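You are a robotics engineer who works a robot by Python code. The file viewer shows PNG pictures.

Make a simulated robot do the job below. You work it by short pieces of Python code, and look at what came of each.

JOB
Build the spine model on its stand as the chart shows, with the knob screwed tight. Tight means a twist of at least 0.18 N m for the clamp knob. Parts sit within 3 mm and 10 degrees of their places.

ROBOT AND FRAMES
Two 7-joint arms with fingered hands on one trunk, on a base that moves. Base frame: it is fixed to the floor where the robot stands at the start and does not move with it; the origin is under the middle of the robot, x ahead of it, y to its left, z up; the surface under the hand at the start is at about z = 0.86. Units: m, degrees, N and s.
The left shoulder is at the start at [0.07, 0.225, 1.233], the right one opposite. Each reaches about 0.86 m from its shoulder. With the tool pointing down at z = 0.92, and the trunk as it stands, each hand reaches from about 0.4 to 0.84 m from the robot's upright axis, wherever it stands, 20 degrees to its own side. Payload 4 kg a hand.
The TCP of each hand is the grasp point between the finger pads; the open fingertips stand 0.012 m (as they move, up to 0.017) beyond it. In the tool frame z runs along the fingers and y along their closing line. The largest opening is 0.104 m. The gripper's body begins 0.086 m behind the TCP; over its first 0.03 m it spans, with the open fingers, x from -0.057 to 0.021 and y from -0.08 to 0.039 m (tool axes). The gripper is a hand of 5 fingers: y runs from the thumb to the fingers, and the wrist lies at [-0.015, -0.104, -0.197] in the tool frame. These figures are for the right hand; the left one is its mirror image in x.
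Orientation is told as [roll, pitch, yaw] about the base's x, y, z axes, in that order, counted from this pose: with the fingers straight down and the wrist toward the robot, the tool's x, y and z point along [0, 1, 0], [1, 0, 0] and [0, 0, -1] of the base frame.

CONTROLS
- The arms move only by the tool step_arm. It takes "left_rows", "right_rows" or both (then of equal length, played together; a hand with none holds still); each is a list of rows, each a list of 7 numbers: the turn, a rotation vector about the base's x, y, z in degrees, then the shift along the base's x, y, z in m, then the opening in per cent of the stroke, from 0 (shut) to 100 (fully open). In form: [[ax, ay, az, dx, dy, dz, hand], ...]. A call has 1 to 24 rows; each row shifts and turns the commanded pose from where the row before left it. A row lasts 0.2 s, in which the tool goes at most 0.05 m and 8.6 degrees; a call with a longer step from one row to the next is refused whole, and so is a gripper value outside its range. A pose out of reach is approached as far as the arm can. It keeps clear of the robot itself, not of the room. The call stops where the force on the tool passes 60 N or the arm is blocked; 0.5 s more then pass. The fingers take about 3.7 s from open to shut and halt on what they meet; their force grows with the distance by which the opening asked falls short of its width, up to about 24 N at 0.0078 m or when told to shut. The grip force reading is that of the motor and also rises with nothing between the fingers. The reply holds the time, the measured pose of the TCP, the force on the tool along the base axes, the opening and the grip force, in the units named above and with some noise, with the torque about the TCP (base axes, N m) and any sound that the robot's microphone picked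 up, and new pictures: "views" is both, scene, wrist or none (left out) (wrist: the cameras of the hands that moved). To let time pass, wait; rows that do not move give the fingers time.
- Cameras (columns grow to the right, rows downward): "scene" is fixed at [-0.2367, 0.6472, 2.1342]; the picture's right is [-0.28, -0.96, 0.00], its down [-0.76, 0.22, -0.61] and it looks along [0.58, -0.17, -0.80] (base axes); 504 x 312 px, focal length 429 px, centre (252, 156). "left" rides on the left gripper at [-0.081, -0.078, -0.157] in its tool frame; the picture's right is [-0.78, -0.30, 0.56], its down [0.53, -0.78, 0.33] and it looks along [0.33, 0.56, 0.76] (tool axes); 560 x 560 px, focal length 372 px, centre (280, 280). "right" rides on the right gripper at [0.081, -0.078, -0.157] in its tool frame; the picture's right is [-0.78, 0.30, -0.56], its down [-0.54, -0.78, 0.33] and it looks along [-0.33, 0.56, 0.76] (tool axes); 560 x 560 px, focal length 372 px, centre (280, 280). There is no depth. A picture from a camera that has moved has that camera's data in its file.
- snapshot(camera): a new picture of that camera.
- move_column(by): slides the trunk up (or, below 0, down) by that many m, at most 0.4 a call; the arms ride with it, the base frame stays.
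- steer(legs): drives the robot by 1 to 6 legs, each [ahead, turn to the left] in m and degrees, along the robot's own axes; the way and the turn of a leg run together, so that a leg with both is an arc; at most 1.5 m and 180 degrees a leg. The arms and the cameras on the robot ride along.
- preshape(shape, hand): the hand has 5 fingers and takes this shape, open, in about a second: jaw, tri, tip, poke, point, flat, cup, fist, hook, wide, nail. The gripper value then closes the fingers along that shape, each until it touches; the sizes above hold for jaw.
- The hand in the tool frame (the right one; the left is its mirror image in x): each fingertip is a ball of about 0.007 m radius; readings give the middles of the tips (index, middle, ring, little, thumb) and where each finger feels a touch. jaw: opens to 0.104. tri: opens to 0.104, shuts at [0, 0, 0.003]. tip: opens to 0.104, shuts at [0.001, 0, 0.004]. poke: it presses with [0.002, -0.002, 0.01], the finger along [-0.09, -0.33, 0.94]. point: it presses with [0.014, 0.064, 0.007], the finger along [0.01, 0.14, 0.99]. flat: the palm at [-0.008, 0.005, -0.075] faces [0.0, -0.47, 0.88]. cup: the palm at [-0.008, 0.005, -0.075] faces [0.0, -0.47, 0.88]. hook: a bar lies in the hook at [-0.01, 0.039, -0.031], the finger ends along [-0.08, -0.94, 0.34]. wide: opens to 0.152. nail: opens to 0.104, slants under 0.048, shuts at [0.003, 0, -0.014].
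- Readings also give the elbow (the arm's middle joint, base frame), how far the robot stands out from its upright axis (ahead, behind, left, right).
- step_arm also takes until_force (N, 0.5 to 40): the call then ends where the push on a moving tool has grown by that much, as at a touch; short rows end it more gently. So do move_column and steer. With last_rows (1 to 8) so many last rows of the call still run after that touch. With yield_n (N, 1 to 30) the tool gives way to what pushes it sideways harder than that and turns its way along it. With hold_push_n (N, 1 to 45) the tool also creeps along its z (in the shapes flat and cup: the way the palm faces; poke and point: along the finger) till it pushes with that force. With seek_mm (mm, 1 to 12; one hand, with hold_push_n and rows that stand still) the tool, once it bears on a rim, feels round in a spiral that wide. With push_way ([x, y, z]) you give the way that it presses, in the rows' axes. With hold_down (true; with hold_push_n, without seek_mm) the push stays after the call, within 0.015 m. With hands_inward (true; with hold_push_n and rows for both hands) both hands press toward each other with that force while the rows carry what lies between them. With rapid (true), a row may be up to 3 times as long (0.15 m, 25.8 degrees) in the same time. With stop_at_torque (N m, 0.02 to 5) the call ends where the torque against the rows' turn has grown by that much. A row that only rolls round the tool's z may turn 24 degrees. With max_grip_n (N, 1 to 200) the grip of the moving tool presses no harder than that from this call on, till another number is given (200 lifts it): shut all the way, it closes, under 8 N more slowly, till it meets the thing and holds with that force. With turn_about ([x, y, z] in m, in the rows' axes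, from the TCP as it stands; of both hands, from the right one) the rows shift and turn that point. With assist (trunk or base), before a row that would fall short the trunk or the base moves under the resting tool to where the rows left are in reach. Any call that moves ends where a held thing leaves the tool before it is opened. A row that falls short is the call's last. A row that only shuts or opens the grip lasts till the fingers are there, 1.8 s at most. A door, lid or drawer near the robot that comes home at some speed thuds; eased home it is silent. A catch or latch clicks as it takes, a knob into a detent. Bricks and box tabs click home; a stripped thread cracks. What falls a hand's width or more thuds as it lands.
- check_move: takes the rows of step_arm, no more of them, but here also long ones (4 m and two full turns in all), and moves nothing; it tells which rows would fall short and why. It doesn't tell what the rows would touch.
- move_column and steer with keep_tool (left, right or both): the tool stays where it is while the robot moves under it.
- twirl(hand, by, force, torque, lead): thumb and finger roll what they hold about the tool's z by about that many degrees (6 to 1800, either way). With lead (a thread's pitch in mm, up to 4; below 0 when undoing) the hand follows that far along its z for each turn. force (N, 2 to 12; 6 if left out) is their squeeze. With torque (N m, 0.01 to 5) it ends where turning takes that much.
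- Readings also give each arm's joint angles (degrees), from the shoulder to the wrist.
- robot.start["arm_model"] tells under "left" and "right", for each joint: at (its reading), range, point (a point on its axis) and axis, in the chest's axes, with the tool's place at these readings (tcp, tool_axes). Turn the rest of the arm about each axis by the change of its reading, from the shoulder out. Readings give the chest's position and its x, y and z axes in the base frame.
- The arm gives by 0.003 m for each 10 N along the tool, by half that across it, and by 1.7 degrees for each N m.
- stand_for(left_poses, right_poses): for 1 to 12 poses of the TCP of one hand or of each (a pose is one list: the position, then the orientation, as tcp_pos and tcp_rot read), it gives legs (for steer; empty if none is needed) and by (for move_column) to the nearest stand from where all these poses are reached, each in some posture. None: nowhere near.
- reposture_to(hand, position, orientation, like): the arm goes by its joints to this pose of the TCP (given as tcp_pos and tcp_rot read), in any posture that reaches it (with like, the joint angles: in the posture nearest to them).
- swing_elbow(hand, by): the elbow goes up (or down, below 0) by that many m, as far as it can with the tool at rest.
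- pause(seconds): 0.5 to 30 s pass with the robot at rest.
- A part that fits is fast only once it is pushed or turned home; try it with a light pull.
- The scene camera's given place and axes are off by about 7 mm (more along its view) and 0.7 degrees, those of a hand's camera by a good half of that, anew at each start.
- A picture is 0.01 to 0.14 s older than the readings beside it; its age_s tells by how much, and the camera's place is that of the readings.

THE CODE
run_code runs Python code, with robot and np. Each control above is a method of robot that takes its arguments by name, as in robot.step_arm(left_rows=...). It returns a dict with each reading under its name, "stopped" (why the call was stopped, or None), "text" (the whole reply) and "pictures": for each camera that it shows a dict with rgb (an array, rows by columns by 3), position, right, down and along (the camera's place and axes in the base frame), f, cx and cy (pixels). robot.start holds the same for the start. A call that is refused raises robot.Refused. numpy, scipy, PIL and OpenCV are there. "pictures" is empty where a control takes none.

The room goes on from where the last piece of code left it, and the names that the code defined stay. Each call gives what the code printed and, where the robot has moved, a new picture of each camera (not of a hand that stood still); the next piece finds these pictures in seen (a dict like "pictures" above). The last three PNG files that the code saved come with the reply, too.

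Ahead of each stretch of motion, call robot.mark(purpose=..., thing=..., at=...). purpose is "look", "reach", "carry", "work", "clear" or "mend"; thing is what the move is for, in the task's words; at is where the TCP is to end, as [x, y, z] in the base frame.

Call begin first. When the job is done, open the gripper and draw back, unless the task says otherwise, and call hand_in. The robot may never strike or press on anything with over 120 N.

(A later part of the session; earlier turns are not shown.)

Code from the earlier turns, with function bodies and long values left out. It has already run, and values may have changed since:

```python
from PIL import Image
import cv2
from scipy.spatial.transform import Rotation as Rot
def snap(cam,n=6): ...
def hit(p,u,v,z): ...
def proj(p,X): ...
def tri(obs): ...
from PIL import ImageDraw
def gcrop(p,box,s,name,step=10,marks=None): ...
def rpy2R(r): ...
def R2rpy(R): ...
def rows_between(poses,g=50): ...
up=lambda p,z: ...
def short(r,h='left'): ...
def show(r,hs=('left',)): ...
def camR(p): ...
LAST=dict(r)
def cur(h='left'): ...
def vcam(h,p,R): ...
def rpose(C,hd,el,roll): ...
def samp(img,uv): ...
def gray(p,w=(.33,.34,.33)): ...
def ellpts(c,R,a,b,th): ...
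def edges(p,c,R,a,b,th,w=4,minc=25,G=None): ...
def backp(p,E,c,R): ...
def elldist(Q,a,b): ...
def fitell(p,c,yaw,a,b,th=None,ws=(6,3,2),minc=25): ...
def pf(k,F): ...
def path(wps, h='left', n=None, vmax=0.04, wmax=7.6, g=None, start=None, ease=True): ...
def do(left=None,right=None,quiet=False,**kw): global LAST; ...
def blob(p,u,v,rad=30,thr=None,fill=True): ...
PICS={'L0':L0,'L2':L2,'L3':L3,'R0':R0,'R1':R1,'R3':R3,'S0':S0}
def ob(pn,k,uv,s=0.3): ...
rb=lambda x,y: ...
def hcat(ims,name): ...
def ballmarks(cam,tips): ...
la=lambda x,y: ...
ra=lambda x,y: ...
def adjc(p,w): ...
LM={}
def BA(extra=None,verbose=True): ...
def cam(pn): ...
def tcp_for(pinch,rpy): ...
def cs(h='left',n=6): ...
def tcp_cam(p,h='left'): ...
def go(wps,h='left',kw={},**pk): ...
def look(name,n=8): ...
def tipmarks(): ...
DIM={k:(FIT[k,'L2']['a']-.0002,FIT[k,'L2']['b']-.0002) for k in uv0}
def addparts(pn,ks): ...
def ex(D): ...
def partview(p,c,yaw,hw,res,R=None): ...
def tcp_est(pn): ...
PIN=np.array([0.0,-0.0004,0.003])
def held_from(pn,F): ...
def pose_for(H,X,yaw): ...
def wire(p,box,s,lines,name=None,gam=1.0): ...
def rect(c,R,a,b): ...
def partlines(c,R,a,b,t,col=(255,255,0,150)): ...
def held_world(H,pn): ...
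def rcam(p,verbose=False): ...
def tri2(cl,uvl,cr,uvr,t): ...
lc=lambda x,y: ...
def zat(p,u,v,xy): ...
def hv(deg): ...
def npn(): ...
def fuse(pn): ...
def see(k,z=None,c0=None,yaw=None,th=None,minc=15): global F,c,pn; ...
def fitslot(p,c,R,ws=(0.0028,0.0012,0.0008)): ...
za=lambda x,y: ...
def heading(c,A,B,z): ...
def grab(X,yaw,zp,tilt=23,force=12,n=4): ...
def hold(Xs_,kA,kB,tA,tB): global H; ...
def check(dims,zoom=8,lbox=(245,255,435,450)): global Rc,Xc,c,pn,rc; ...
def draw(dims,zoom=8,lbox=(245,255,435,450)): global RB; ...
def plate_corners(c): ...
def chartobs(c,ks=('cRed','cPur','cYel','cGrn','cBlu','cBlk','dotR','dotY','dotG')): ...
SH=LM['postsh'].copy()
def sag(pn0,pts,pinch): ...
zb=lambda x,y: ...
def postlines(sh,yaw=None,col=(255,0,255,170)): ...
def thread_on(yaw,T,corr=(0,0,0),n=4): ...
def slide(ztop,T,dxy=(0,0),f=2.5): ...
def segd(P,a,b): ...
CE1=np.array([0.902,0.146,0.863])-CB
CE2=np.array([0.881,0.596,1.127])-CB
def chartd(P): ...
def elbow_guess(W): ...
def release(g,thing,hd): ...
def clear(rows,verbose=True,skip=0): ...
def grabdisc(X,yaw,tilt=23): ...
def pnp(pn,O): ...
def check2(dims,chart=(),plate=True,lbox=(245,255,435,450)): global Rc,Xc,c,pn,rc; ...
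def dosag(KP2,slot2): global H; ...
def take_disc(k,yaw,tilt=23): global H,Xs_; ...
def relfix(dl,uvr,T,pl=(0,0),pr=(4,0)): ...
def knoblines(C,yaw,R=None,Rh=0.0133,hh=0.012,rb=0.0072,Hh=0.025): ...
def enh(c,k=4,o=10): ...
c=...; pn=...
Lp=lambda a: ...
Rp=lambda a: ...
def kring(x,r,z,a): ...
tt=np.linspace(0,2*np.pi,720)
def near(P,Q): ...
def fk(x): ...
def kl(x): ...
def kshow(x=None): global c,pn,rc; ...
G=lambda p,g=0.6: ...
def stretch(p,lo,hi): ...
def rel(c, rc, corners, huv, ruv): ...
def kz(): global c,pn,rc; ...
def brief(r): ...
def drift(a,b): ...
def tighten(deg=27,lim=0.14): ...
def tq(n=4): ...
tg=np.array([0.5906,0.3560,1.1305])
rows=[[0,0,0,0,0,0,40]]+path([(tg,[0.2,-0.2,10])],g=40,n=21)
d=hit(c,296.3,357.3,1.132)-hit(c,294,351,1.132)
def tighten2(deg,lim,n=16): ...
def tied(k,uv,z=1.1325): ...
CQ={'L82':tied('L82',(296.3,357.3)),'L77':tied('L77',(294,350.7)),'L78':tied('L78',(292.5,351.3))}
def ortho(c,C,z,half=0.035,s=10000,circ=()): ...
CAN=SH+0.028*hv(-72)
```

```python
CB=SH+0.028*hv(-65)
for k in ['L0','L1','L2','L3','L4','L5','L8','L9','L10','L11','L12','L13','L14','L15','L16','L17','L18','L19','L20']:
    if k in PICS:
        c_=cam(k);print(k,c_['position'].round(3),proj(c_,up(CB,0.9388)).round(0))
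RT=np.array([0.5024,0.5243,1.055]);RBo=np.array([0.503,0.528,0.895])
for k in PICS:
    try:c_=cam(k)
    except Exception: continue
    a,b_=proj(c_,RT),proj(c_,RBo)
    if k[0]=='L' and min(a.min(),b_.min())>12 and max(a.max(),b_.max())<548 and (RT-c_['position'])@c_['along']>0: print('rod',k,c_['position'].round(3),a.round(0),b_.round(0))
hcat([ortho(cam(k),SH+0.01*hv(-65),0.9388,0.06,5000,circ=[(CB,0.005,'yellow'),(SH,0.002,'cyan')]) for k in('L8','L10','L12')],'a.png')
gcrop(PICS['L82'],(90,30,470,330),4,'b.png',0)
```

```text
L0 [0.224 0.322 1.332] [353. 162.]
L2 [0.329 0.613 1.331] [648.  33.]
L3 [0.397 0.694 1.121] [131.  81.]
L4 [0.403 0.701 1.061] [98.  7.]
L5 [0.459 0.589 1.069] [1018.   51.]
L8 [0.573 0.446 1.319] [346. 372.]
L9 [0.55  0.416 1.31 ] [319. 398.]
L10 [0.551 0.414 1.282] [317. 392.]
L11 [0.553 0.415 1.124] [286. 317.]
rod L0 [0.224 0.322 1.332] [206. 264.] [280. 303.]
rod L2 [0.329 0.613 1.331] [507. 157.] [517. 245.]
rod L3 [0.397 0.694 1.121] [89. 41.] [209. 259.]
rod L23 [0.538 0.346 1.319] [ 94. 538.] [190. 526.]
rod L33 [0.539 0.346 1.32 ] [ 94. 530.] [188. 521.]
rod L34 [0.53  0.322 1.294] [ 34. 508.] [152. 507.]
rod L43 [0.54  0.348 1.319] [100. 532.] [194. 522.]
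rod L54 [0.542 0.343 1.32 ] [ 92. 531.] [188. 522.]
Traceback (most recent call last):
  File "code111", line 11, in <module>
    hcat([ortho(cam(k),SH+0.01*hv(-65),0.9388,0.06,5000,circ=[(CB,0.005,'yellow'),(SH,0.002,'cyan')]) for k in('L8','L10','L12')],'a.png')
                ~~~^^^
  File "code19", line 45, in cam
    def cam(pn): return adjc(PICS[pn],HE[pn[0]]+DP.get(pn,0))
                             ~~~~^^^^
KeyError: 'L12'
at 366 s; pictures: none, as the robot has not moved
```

```python
hcat([ortho(cam(k),SH+0.01*hv(-65),0.9388,0.06,5000,circ=[(CB,0.005,'yellow'),(SH,0.002,'cyan')]) for k in('L0','L8','R3')],'a.png')
gcrop(PICS['L82'],(90,30,470,330),3,'b.png',0)
ims=[]
for k in('L0','L23','L34','L82','RL76'):
    c_=cam(k);a,b_=proj(c_,RT),proj(c_,RBo-[0,0,0.03]);print(k,a,b_)
    m=(RT+RBo)/2;v=m-c_['position'];n=np.cross(v,[0,0,1]);n/=np.linalg.norm(n);print(n)
    zz=np.arange(1.07,0.85,-0.0002);ss=np.arange(-0.025,0.025,0.0002);S,Z=np.meshgrid(ss,zz)
    X=np.stack([0.503+S*n[0],0.527+S*n[1],Z],-1);uv=(proj(c_,X)-.5).astype(np.float32)
    im=Image.fromarray(cv2.remap(c_['rgb'],uv[...,0],uv[...,1],cv2.INTER_CUBIC));d=ImageDraw.Draw(im,'RGBA');d.line([(125,0),(125,1100)],fill=(255,0,0,90))
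    for z in(1.055,0.895,0.865):d.line([(0,(1.07-z)/0.0002),(250,(1.07-z)/0.0002)],fill=(255,0,0,90))
    ims.append(im)
hcat(ims,'c.png')
```

```text
L0 [206.3718 263.7244] [290.8334 308.761 ]
[ 0.5909 -0.8067  0.    ]
L23 [ 94.4036 538.4986] [201.3058 525.0602]
[ 0.9817  0.1906 -0.    ]
L34 [ 34.1128 508.1502] [165.6302 507.0714]
[ 0.9909  0.1342 -0.    ]
L82 [178.9981 564.2666] [306.5788 521.1176]
[ 0.9918  0.1281 -0.    ]
RL76 [ 22.5691 178.8653] [ -1.4253 350.5579]
[ 0.9775  0.2109 -0.    ]
at 366 s; pictures: a.png, b.png, c.png
```

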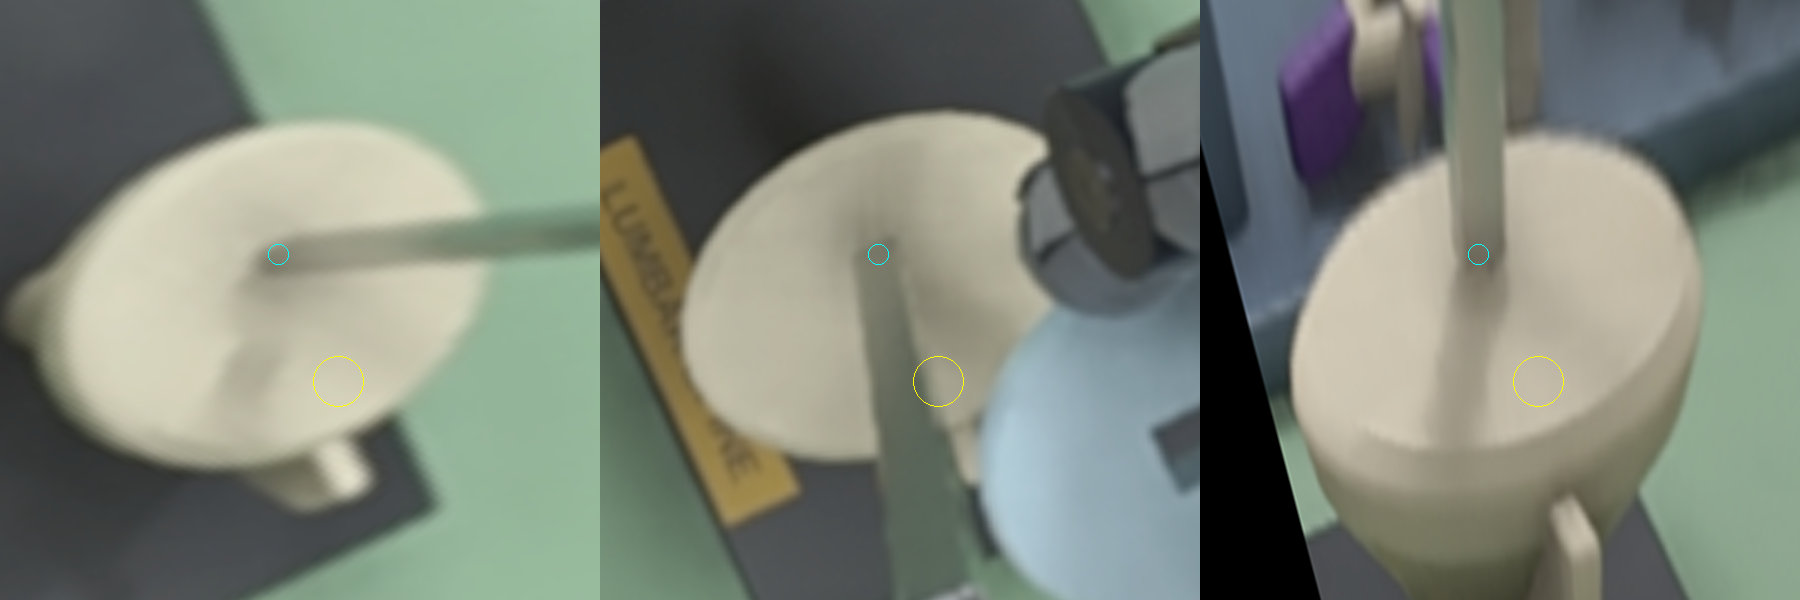

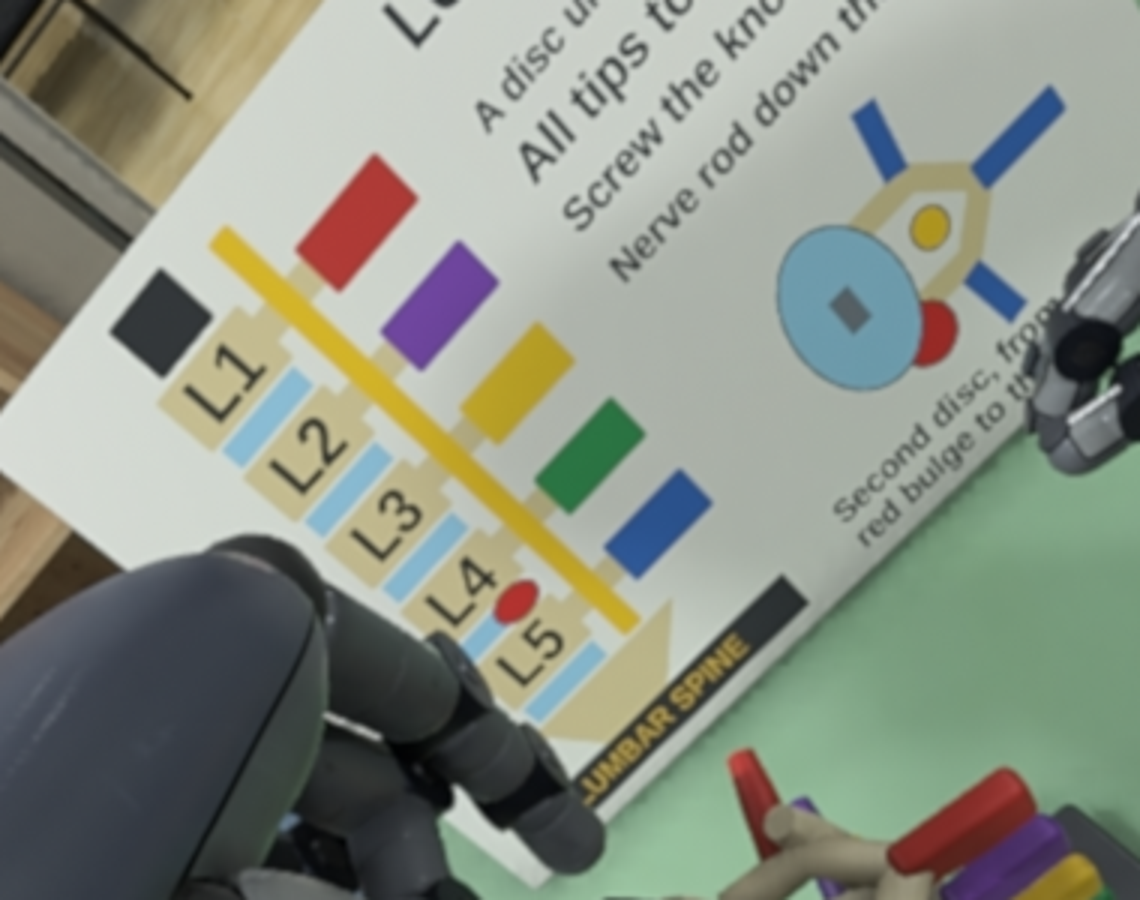

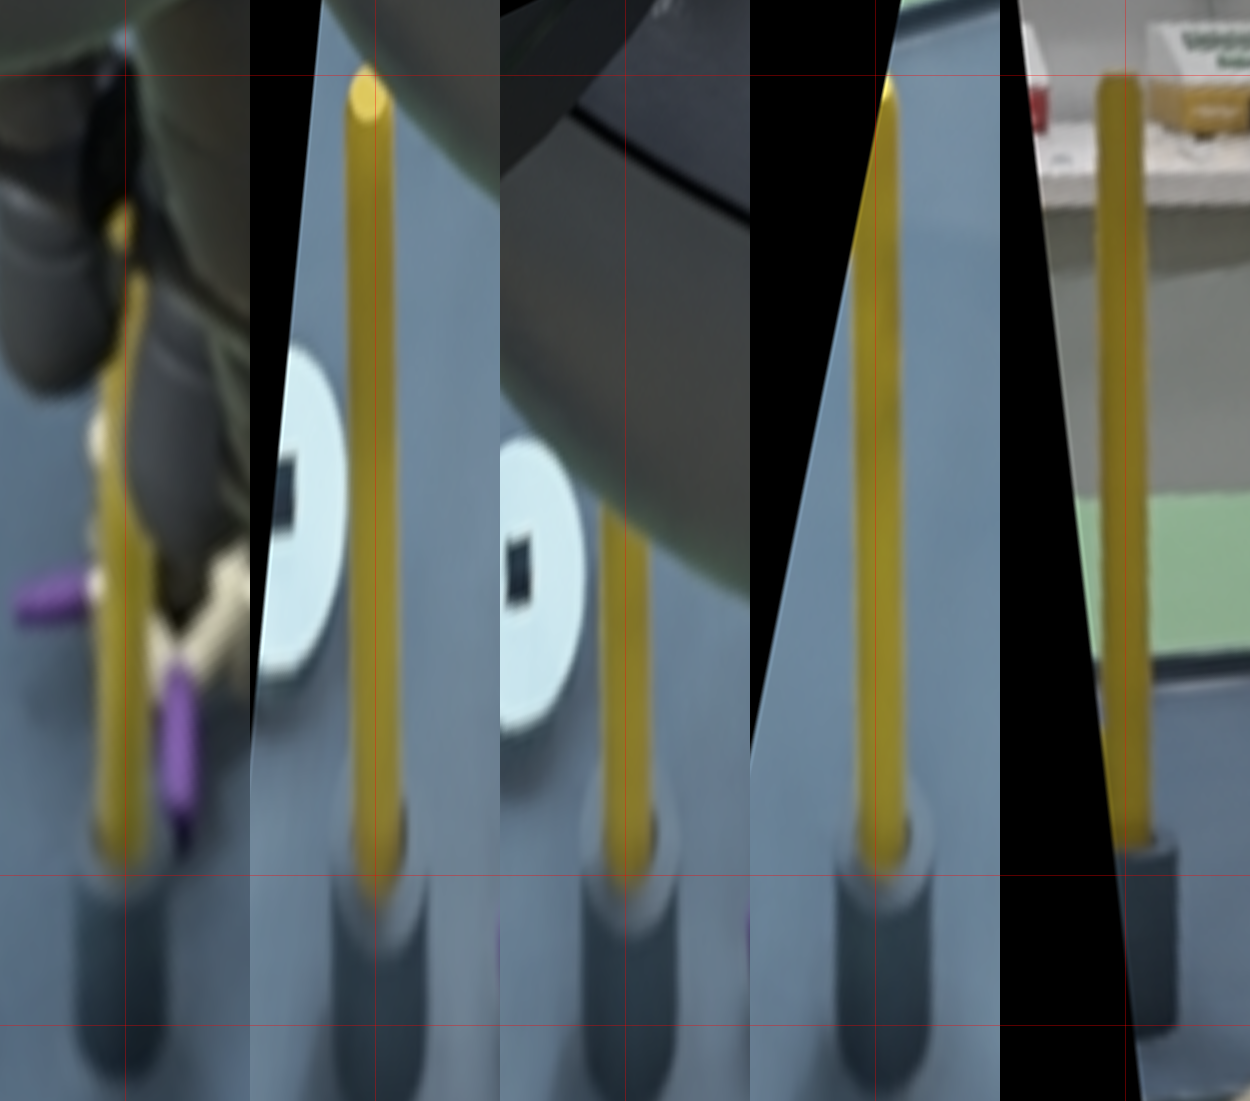

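```python
C0=SH+0.025*hv(-70)
def o2uv(k,x,y):return proj(CQ[k],[C0[0]+x/1e4-0.03,C0[1]-y/1e4+0.03,1.0985])
for obs in([('L82',175,402),('L77',197,427),('L78',196,448)],[('L82',523,282),('L77',540,302)]):
    X,res=tri([(CQ[k],*o2uv(k,x,y)) for k,x,y in obs]);print(X,res,(X-SH)@hv(-72),(X-SH)@hv(18))
p0,_=cur();e0=LAST['left_tcp_rot']
e=[0,0,-40]
wps=[(p0+[0,0,0.024],[0,0,-25]),((0.565,0.41,1.165),[0,0,-31]),((0.51,0.512,1.125),[0,0,-39]),(tcp_for(up(RT,1.075),e),e)]
rows=path(wps,g=30,vmax=0.03);clear(rows,skip=1)
seq=[(p0,rpy2R(e0))]+[(np.array(p),rpy2R(r_)) for p,r_ in wps+[(up(RT,1.05),e),(up(RT,1.11),e),((0.52,0.49,1.25),[0,0,-25]),((0.55,0.43,1.335),[0,0,-5]),((0.6,0.33,1.335),[0,0,18]),((0.6,0.33,1.29),[0,0,18]),((0.6,0.33,1.2),[0,0,18]),((0.6,0.33,1.12),[0,0,18])]]
print(robot.check_move(left_rows=[list(map(float,x)) for x in rows_between(seq)])['text'][:900])
```

```text
[0.5847 0.3193 1.1068] [array([0.13, 0.  ]), array([0.17, 0.3 ]), array([-0.32, -0.11])] 0.03233162157359933 -0.01704229729507393
[0.6186 0.3313 1.1056] [array([0.01, 0.01]), array([-0.02,  0.  ])] 0.03143220272355693 0.018833379443480184
11 {'rod': (0.027, 10, 1), 'post': (0.027, 1, 0), 'chart': (-0.008, 1, 2), 'right': (0.123, 1, 0)} ok
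every row is in reach
left fingertips at the last pose, as now bent (base frame): [[0.618, 0.333, 1.117], [0.596, 0.335, 1.18], [0.589, 0.35, 1.186], [0.583, 0.361, 1.19], [0.585, 0.322, 1.119]]
at 366 s; pictures: scene
```

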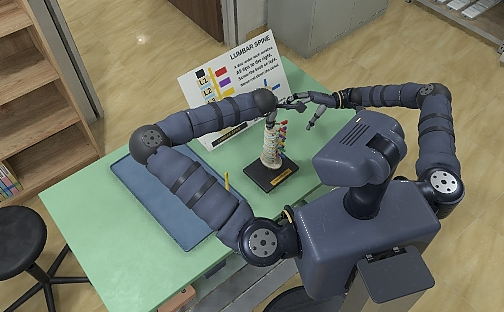

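```python
A=np.array([0.741,0.538,0.863]);B=np.array([0.881,0.596,1.127]);print({k:LM[k] for k in LM if k[0]=='c'})
```

```text
{'cBlk': array([0.9029, 0.5114, 1.1053]), 'cBlu': array([0.8422, 0.4032, 0.9369]), 'cGrn': array([0.861 , 0.4111, 0.973 ]), 'cPur': array([0.8992, 0.4267, 1.044 ]), 'cRed': array([0.9183, 0.4346, 1.0796]), 'cYel': array([0.8801, 0.4191, 1.0085])}
at 366 s; pictures: none, as the robot has not moved
```

```python
CB=np.array([0.741,0.538,0.863]);print(CB+CE1,CB+CE2)
rows=path(wps,g=np.r_[38,38,38,38,np.linspace(36,26,8)],n=12);o=clear(rows,skip=1)
if o['chart'][0]>0.1:
    robot.mark(purpose='clear',thing='clamp knob',at=list(map(float,p0+[0,0,0.025])))
    do([[0,0,0,0,0,0,38],[0,0,0,0,0,0.008,38],[0,0,0,0,0,0.012,38],[0,0,0,0,0,0.005,38]])
    PICS['RK']=snap('right',8);pn=npn();look(pn);fuse(pn);PK=pn;drift('RL75','RK')
    rows=path(wps[1:],g=np.linspace(37,26,10),n=10);clear(rows)
    robot.mark(purpose='reach',thing='nerve rod',at=[0.5024,0.5243,1.05])
    do(rows)
    pn=npn();look(pn);c=fuse(pn);PICS['R'+pn]=snap('right',8);rc=rcam(PICS['R'+pn],True)
    print(proj(c,RT),proj(rc,RT),LAST['left_fingertips'])
    hcat([gcrop(G(c,.8),(255,295,395,435),6,None,10,[proj(c,RT)]),gcrop(G(rc,.8),(0,100,100,240),6,None,10,[proj(rc,RT)])],'a.png')
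```

```text
[0.902 0.146 0.863] [0.881 0.596 1.127]
12 {'rod': (0.027, 11, 1), 'post': (0.028, 1, 0), 'chart': (0.28, 11, 0), 'right': (0.122, 1, 0)} ok
t=367.7 stopped=None
 left p=[0.59, 0.3557, 1.1565] r=[0.4, 0.0, -23.9] F=[-0.2, 0.1, 0.5] T=[0.04, 0.0, 0.0] w=0.0408 gf=0.0 q=[123.9, 38.4, -105.6, 118.2, 83.9, -62.8, 61.0] {"left joints allow a turn about the tool's z of": [200.0, -150.0]}
L84 camTCP [0.5893 0.3558 1.1557] [  0.3   -0.23 -24.03] d [-0.7  0.1 -0.8]
[[-11.75, -2.0], [-8.079999923706055, -0.8100000023841858], [-4.949999809265137, 0.5299999713897705], [-2.4200000762939453, 1.0700000524520874], [-2.0899999141693115, 1.0800000429153442], [0.5600000023841858, 0.5600000023841858], [-0.38999998569488525, 0.17000000178813934]]
10 {'rod': (0.027, 9, 1), 'post': (0.031, 1, 0), 'chart': (0.28, 9, 0), 'right': (0.128, 0, 0)} ok
t=370.8 stopped=None
 left p=[0.5026, 0.5238, 1.0781] r=[-0.4, -0.3, -40.5] F=[-0.4, 0.4, -0.8] T=[-0.01, 0.04, 0.02] w=0.0235 gf=0.0 q=[117.8, 82.5, -109.2, 136.2, 89.1, -57.0, 16.2] {"left joints allow a turn about the tool's z of": [200.0, -30.0]}
L85 camTCP [0.5014 0.5235 1.0774] [ -0.52  -0.45 -40.55] d [-1.2 -0.3 -0.7]
rcam [-0.15  0.47 -0.15] 0.09
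[314.4003 361.1155] [ 22.4444 177.8087] [[-0.0002, 0.0198, 0.005], [0.0094, -0.0036, -0.0476], [0.0258, -0.0072, -0.0553], [0.0358, -0.0078, -0.0607], [0.0001, -0.0219, 0.0029]]
at 371 s; pictures: scene, left, a.png
```

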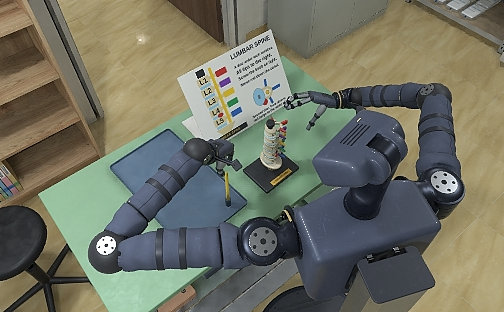

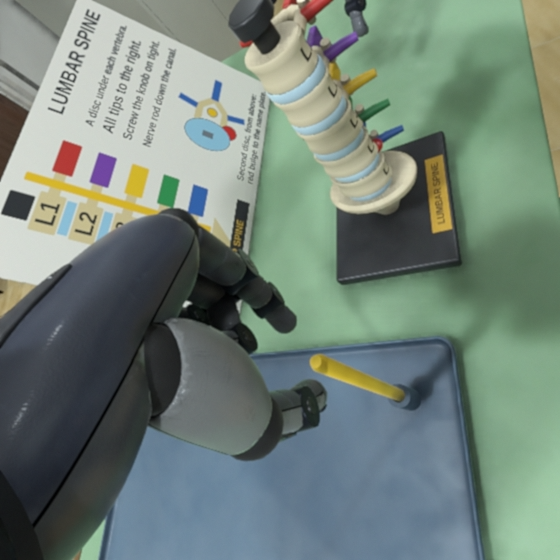

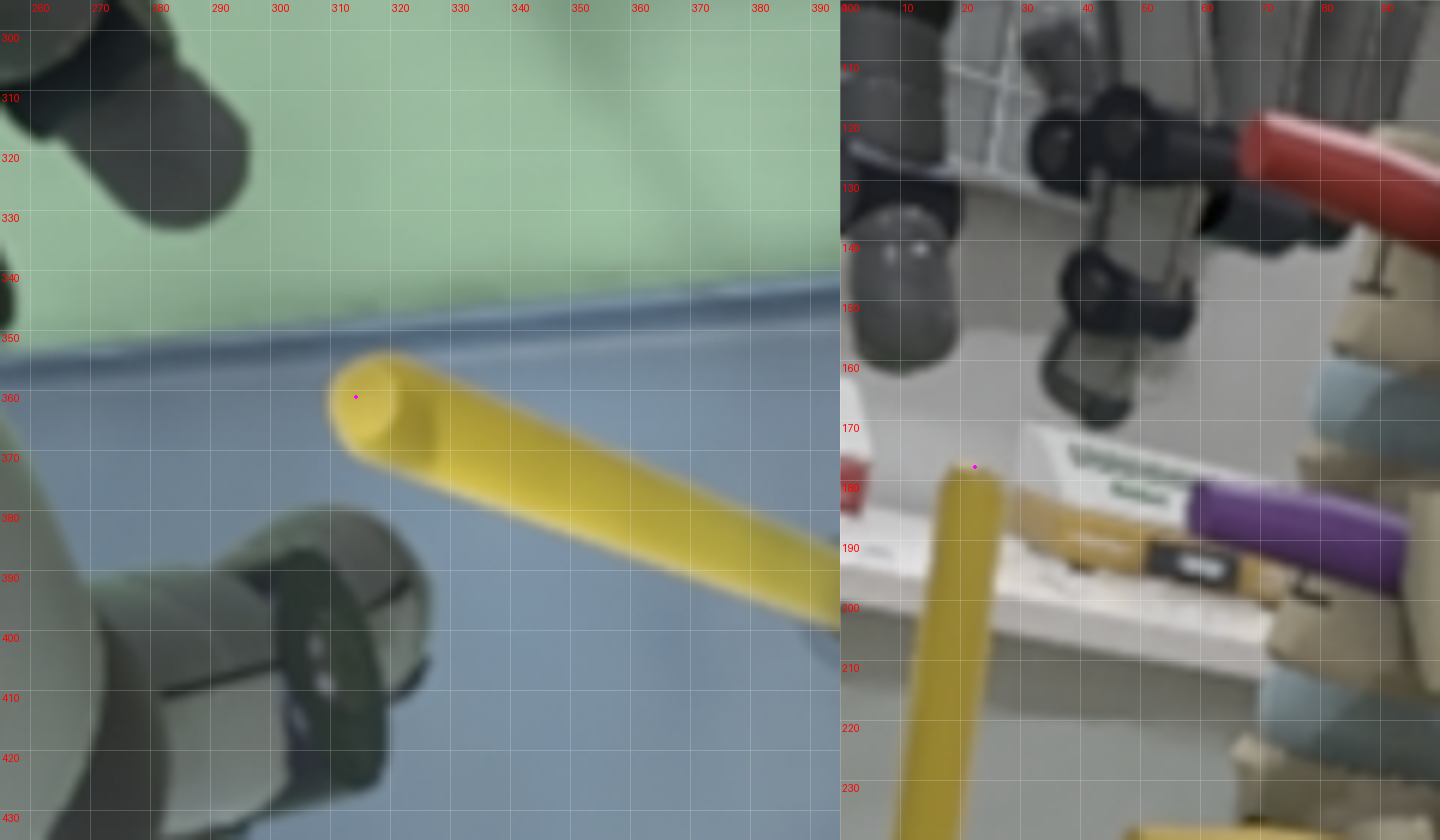

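```python
X=hit(c,315.5,361.6,1.055);print(X,tri([(c,315.5,361.6),(rc,22.4,177.8)]))
p_,R_=tcp_est(pn);e=[0,0,-40];tgt=tcp_for(up(X,1.0455),e)+[0,0.0002,0];print((tgt-p_)*1000)
rows=path([(tgt,e)],start=(p_,R2rpy(R_)),n=5,g=np.linspace(25,20,5))
r=do(rows)
pn=npn();look(pn);c=fuse(pn);PICS['R'+pn]=snap('right',8);rc=rcam(PICS['R'+pn],True)
p_,R_=tcp_est(pn);P=[p_+R_@PIN,up(p_+R_@PIN,1.055)]+list(p_+np.array(LAST['left_fingertips'])[[0,4]]@R_.T);print(P,proj(c,P))
hcat([gcrop(G(c,.8),(255,305,355,405),8,None,10,proj(c,P)),gcrop(G(rc,.8),(0,140,80,220),10,None,10,proj(rc,P))],'a.png')
```

```text
[0.5017 0.5243 1.055 ] (array([0.5021, 0.5244, 1.0548]), [array([-0.54, -0.12]), array([-0.33,  0.07])])
[  0.199    0.146  -29.6699]
t=372.1 stopped=None
 left p=[0.5028, 0.5243, 1.0488] r=[0.3, 0.5, -40.1] F=[-0.2, -0.7, -0.2] T=[0.0, 0.02, 0.0] w=0.0191 gf=0.1 q=[113.8, 82.4, -111.3, 137.1, 82.8, -54.2, 18.3] {"left joints allow a turn about the tool's z of": [210.0, -20.0]}
L86 camTCP [0.5012 0.5245 1.0487] [  0.13   0.35 -40.15] d [-1.6  0.2 -0.1]
rcam [ 0.08  0.4  -0.04] 0.06
[array([0.5015, 0.5251, 1.0461]), array([0.5015, 0.5251, 1.055 ]), array([0.5151, 0.5131, 1.0447]), array([0.488 , 0.5367, 1.0461])] [[296.5235 354.9306]
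 [286.9494 351.8801]
 [287.4584 324.5462]
 [308.4128 388.605 ]]
at 372 s; pictures: scene, left, a.png
```

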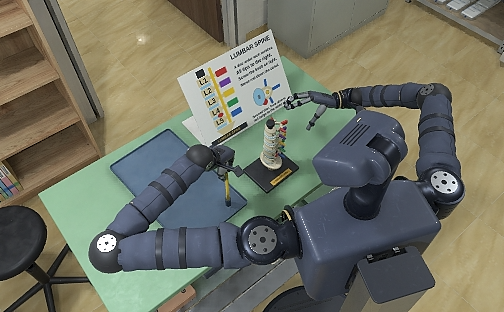

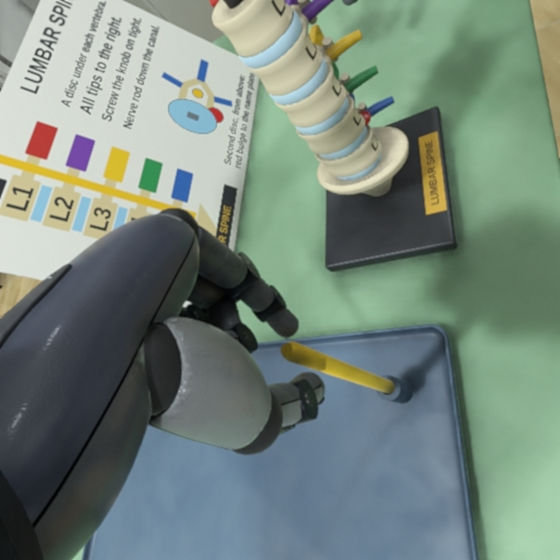

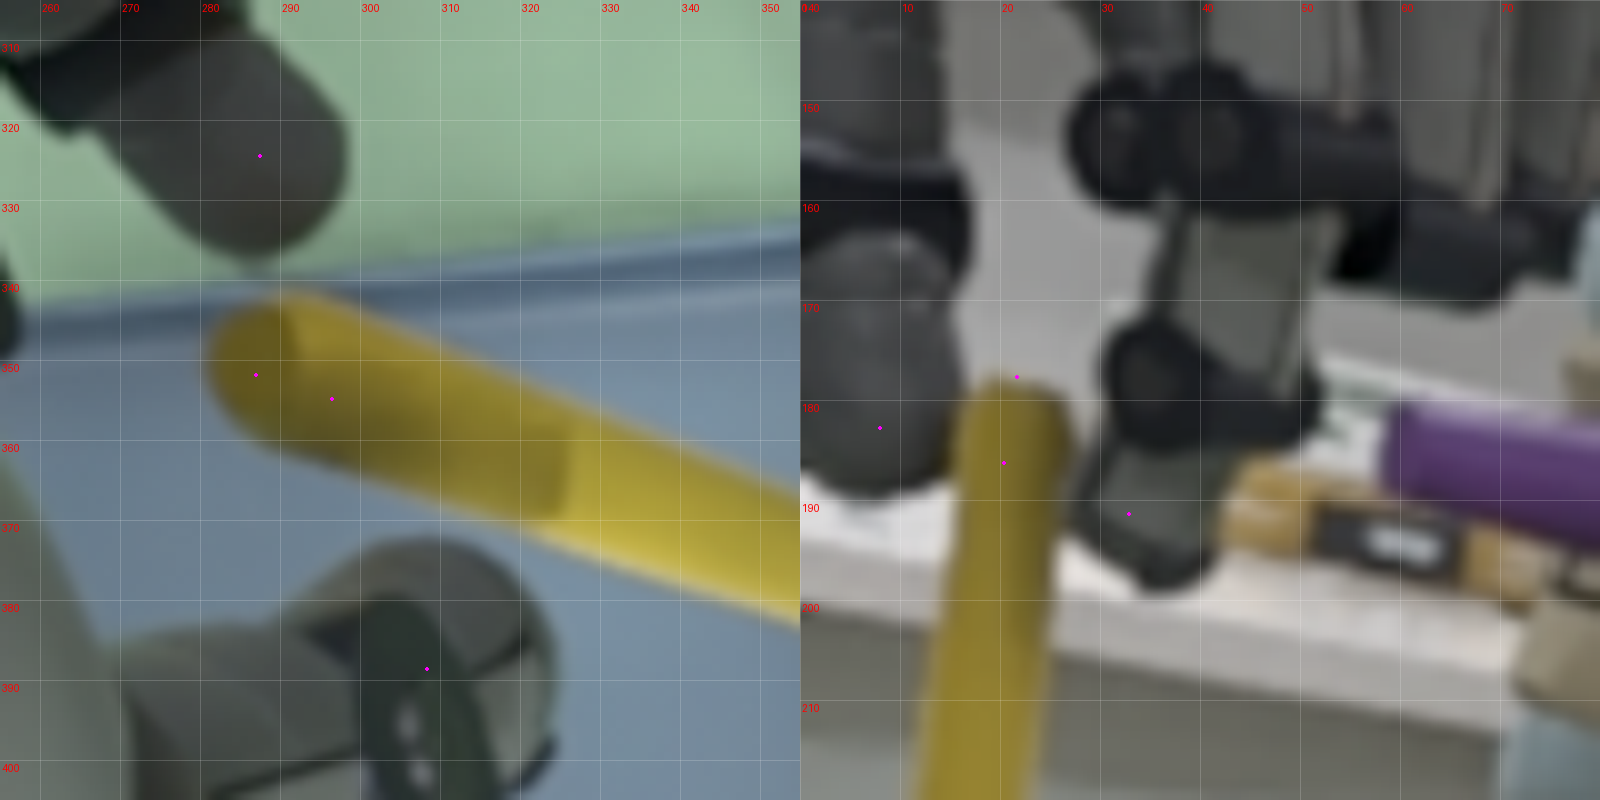

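```python
r=do([[0,0,0,0.0003,-0.0001,0,0],[0,0,0,0,0,0,0],[0,0,0,0,0,0,0]],max_grip_n=16);print(LAST['left_fingertips'])
def rz():
    global pn,c,rc
    pn=npn();look(pn);c=fuse(pn);PICS['R'+pn]=snap('right',8);rc=rcam(PICS['R'+pn],True)
rz();PG=pn
if LAST['left_gripper_force']>3 and LAST['left_grip_width']>0.004:
    robot.mark(purpose='carry',thing='nerve rod',at=[0.601,0.329,1.122])
    r=do([[0,0,0,0,0,0.004,0]]+[[0,0,0,0,0,0.008,0]]*6,until_force=4)
    rz()
gcrop(G(c,.8),(255,305,455,435),6,'a.png',10)
gcrop(G(rc,.8),(0,100,120,370),4,'b.png',10)
```

```text
t=373.9 stopped=None
 left p=[0.5031, 0.5242, 1.0486] r=[0.2, 0.4, -40.1] F=[-0.4, 0.0, -0.1] T=[-0.04, -0.05, 0.0] w=0.0022 gf=15.4 q=[113.7, 82.4, -111.3, 137.1, 82.7, -54.1, 18.2] {'left_mean force': [0.14, -0.19, -0.17], 'left_touch': [[0.0008, 0.0038, 0.0039], None, None, None, [0.0012, -0.0062, 0.0027]], 'right_mean force': [-0.19, -0.01, 0.34], "left joints allow a turn about the tool's z of": [200.0, -20.0]}
[[-0.001, 0.0073, 0.0041], [0.009, -0.0036, -0.0545], [0.0238, -0.0074, -0.0633], [0.0365, -0.0075, -0.0678], [0.0011, -0.0101, 0.0027]]
L87 camTCP [0.5015 0.5244 1.0486] [  0.11   0.3  -40.16] d [-1.6  0.2 -0. ]
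rcam [-0.28  0.62 -0.07] 0.07
at 374 s; pictures: scene, left, a.png, b.png
```

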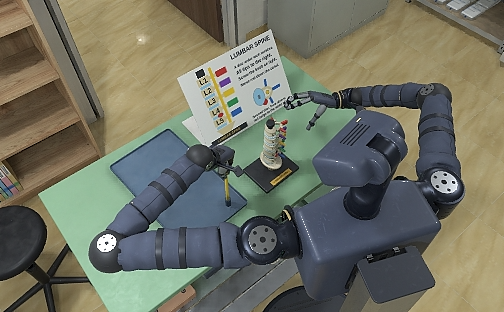

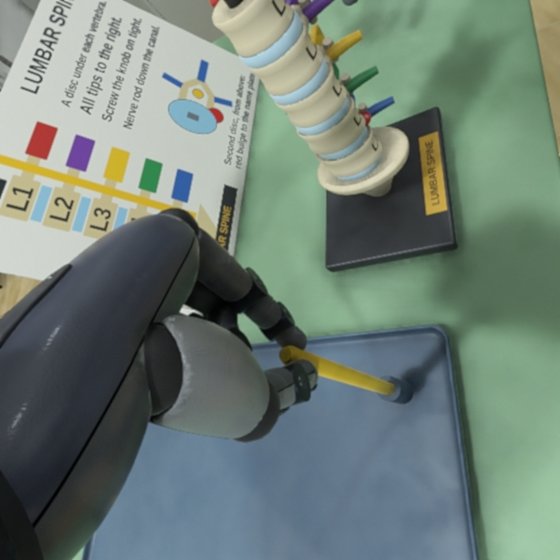

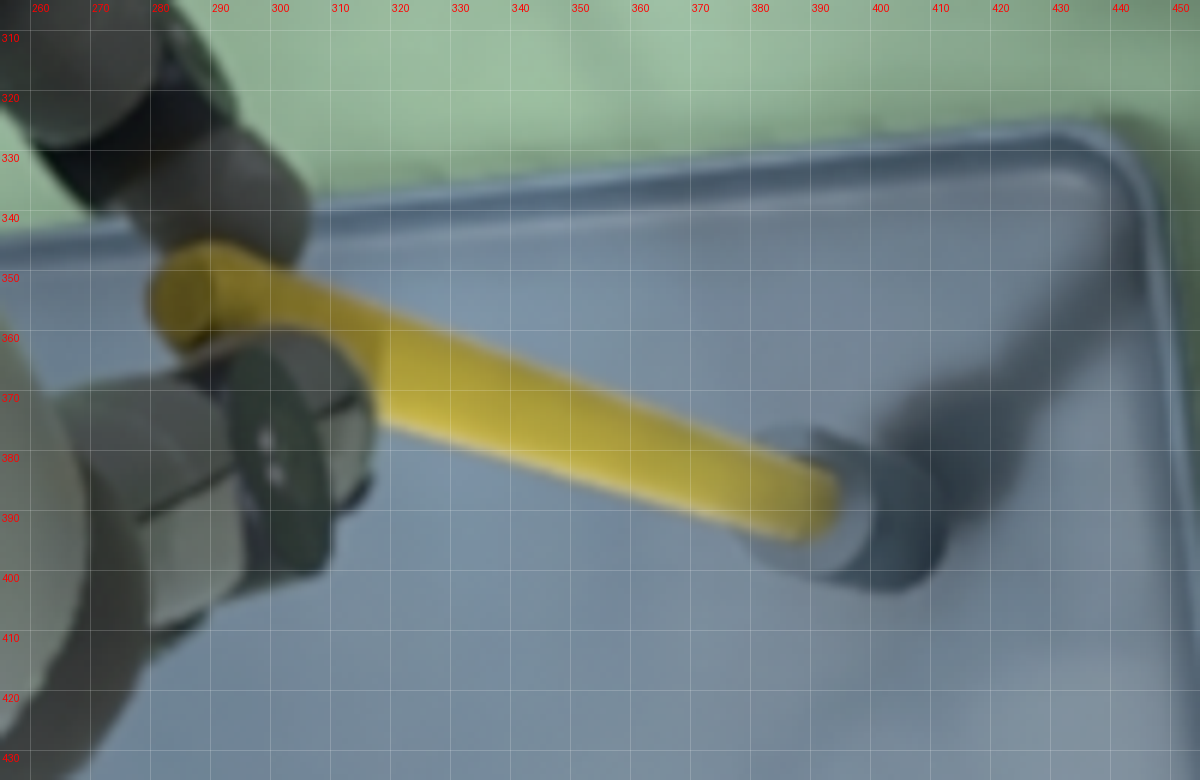

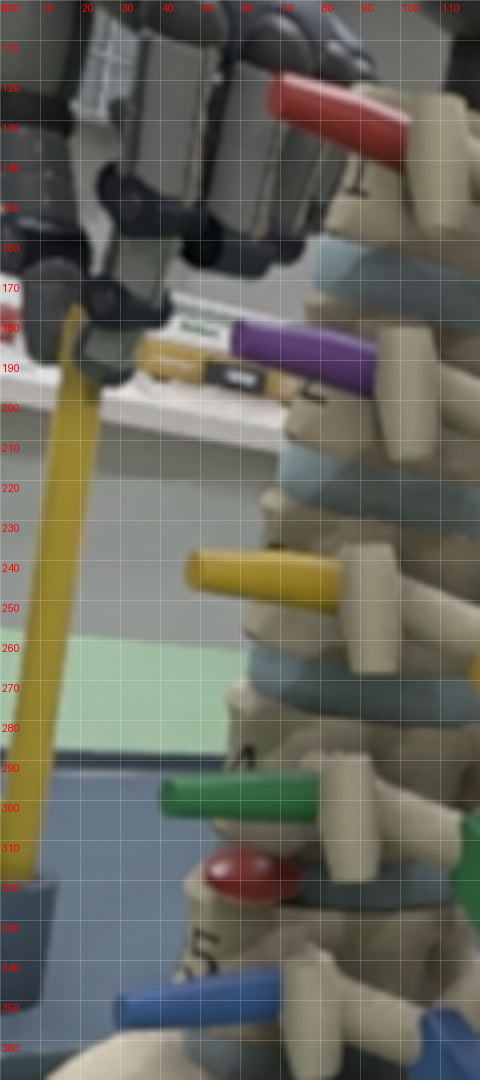

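```python
robot.mark(purpose='carry',thing='nerve rod',at=[0.601,0.329,1.122])
r=do([[0,0,0,0,0,0.004,0]]+[[0,0,0,0,0,0.008,0]]*5+[[0,0,0.5,0.003,-0.002,0.01,0],[0,0,1,0.007,-0.004,0.012,0]],until_force=4)
rz();print(LAST['left_fingertips'])
gcrop(G(c,.8),(255,305,455,435),6,'a.png',10)
gcrop(G(rc,.8),(0,100,120,370),4,'b.png',10)
```

```text
t=377.1 stopped=None
 left p=[0.5126, 0.5169, 1.1146] r=[0.3, 0.5, -38.3] F=[-0.5, -0.6, -0.9] T=[-0.02, 0.0, 0.03] w=0.0022 gf=15.8 q=[123.0, 78.1, -107.2, 133.9, 93.0, -61.8, 20.4] {'left_touch': [[0.0006, 0.0029, 0.0039], None, None, None, [-0.0001, -0.0061, 0.004]], "left joints allow a turn about the tool's z of": [200.0, -160.0]}
L88 camTCP [0.5115 0.5174 1.114 ] [  0.25   0.42 -38.31] d [-1.1  0.5 -0.6]
rcam [-0.44  0.74 -0.57] 0.12
[[-0.001, 0.0073, 0.0041], [0.0088, -0.0019, -0.058], [0.0253, -0.0041, -0.0649], [0.0372, -0.0059, -0.0714], [-0.0008, -0.0103, 0.003]]
at 377 s; pictures: scene, left, a.png, b.png
```

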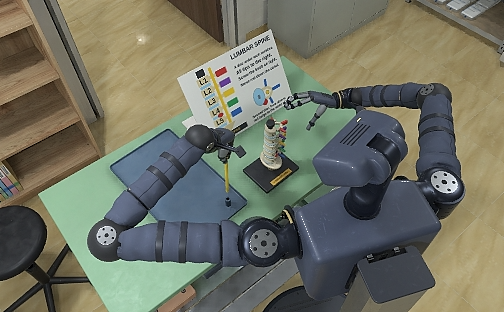

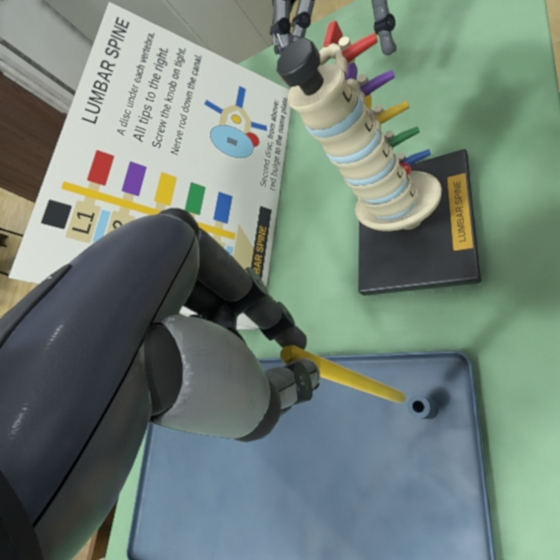

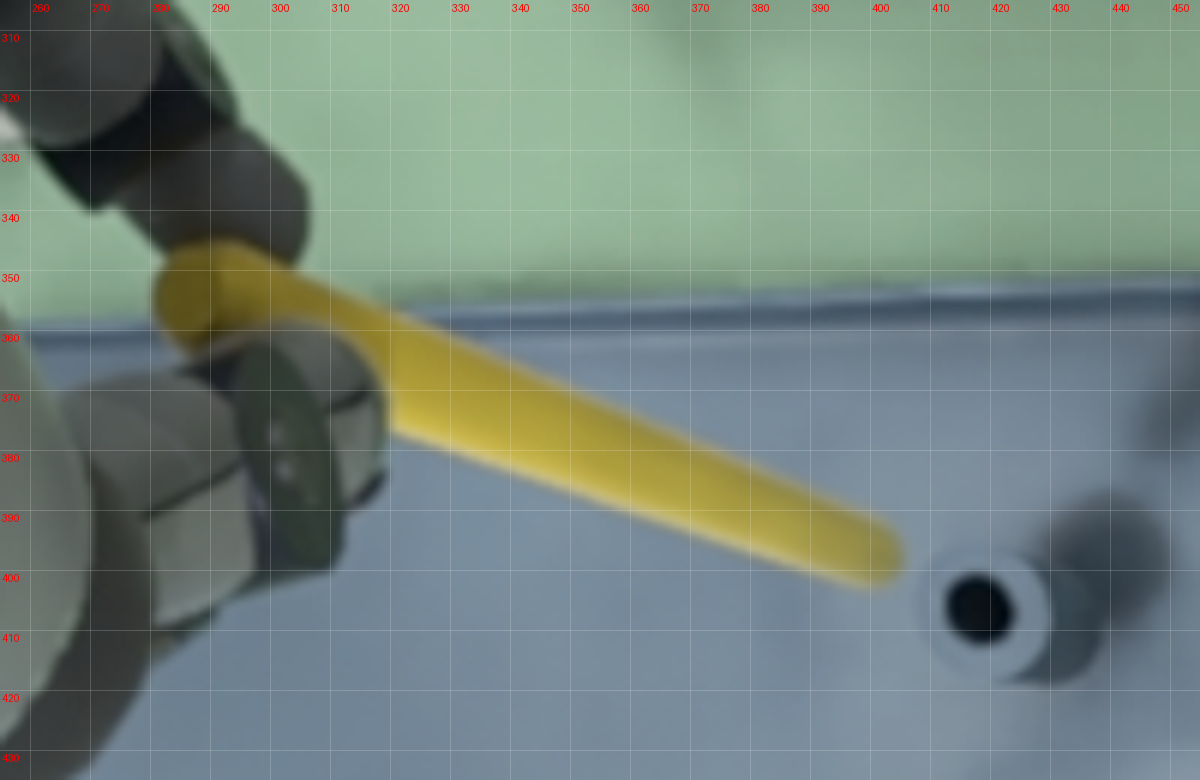

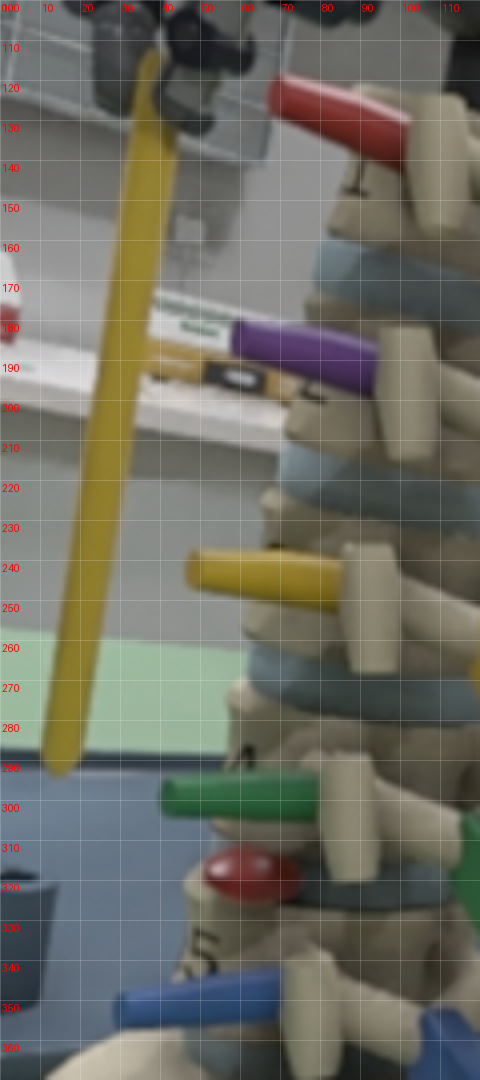

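```python
Bt,res=tri([(c,402.3,397.8),(rc,15,293.2)]);print(Bt,res)
p_,R_=tcp_est(pn)
Tt=hit(c,286.3,354.4,p_[2]+0.0062);print(Tt,proj(rc,Tt),np.linalg.norm(Tt-Bt))
ROD=dict(b=R_.T@(Bt-p_),t=R_.T@(Tt-p_));print(ROD)
C1=up(SH+0.0265*hv(-72),1.0985);C5=up(SH+0.0283*hv(-66),0.963);AX=(C1-C5)/np.linalg.norm(C1-C5);print(C1,C5,AX)
line=lambda z:C1+AX*(z-C1[2])/AX[2]
def rodpose(Bw,yaw=18,ax=AX):
    R=rpy2R([0,0,yaw]);a=R@(ROD['t']-ROD['b']);a/=np.linalg.norm(a)
    R=Rot.from_rotvec(np.cross(a,ax)).as_matrix()@R;return Bw-R@ROD['b'],R2rpy(R)
pt,e=rodpose(line(1.142));print(pt,e)
wps=[((0.53,0.485,1.24),[0,0,-22]),((0.562,0.415,1.335),[e[0]/2,e[1]/2,0]),(pt+[-0.008,0.016,0.016],[e[0],e[1],15]),(pt,e)]
rows=path(wps,g=0,vmax=0.02,start=(p_,R2rpy(R_)));clear(rows)
p,R=p_.copy(),R_.copy()
for row in rows:
    R=Rot.from_rotvec(np.radians(row[:3])).as_matrix()@R;p=p+row[3:6];b_=p+R@ROD['b'];print(b_.round(3),round(np.linalg.norm((b_-SH)[:2]),3))
```

```text
[0.5105 0.5257 0.9321] [array([-0.46, -0.1 ]), array([-0.43,  0.07])]
[0.511  0.5189 1.1209] [ 41.058  113.6205] 0.18895353033273665
{'b': array([ 0.0048, -0.0047,  0.1827]), 't': array([ 0.0006, -0.0016, -0.0062])}
[0.5991 0.3301 1.0985] [0.6025 0.3295 0.963 ] [-0.0245  0.0048  0.9997]
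[0.5954 0.331  1.3248] [-1.9596 -2.2056 18.0217]
20 {'rod': (0.049, 0, 1), 'post': (0.124, 0, 2), 'chart': (0.292, 0, 0), 'right': (0.262, 0, 2)} ok
[0.511 0.525 0.94 ] 0.187
[0.512 0.523 0.955] 0.185
[0.514 0.519 0.974] 0.181
[0.516 0.515 0.992] 0.176
[0.519 0.509 1.011] 0.17
[0.522 0.503 1.029] 0.163
[0.525 0.496 1.047] 0.155
[0.529 0.488 1.064] 0.147
[0.533 0.48  1.081] 0.138
[0.537 0.471 1.098] 0.128
[0.541 0.461 1.114] 0.117
[0.546 0.449 1.13 ] 0.104
[0.552 0.436 1.143] 0.089
[0.56  0.419 1.152] 0.071
[0.568 0.4   1.154] 0.051
[0.575 0.381 1.156] 0.031
[0.583 0.363 1.158] 0.011
[0.591 0.345 1.158] 0.011
[0.596 0.334 1.148] 0.021
[0.598 0.33  1.142] 0.026
at 377 s; pictures: scene
```

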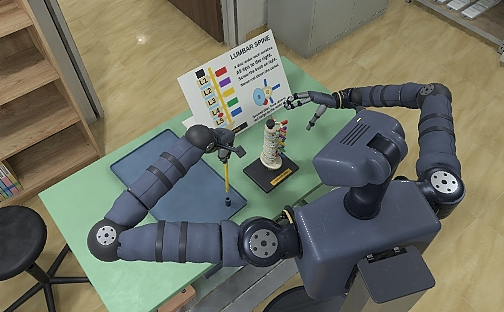

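```python
do(rows);rz()
def rodshow():
    global Bw,Tw
    p_,R_=tcp_est(pn);Bw=p_+R_@ROD['b'];Tw=p_+R_@ROD['t'];print('B',Bw,'off',(Bw-line(Bw[2]))*1000,proj(c,Bw),proj(rc,Bw),'T',(Tw-line(Tw[2]))*1000,proj(c,Tw))
rodshow()
ring=lambda P,r:P+r*np.c_[np.cos(tt),np.sin(tt),0*tt]
L=[([line(0.94),line(1.33)],(255,0,255,200)),(ring(C1,0.005),(0,255,255,255)),(ring(up(SH,1.1325),0.0135),(0,255,255,255))]
hcat([wire(c,(365,360,445,440),10,L,gam=.8),gcrop(G(c,.8),(365,360,445,440),10,None,10)],'a.png')
hcat([wire(rc,(80,0,200,180),5,L,gam=.8),gcrop(G(rc,.8),(80,0,200,180),5,None,10)],'b.png')
```

```text
t=381.5 stopped=None
 left p=[0.5975, 0.3313, 1.3247] r=[-2.1, -2.2, 18.2] F=[0.0, 0.2, -0.9] T=[0.0, 0.01, 0.01] w=0.0022 gf=15.5 q=[143.1, 18.8, -103.4, 93.7, 100.6, -90.6, 88.4] {'left_touch': [[-0.0001, 0.0029, 0.0045], None, None, None, [0.0002, -0.006, 0.0029]], "left joints allow a turn about the tool's z of": [160.0, -80.0]}
L89 camTCP [0.5965 0.3324 1.3256] [-2.02 -2.32 18.24] d [-1.   1.1  0.9]
rcam [-0.78  0.49 -0.41] 0.08
B [0.5998 0.3314 1.1427] off [1.764  1.0931 0.    ] [401.8364 397.7038] [146.2885  75.4744] T [1.3383 1.1342 0.    ] [286.3 354.4]
at 381 s; pictures: scene, left, a.png, b.png
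```

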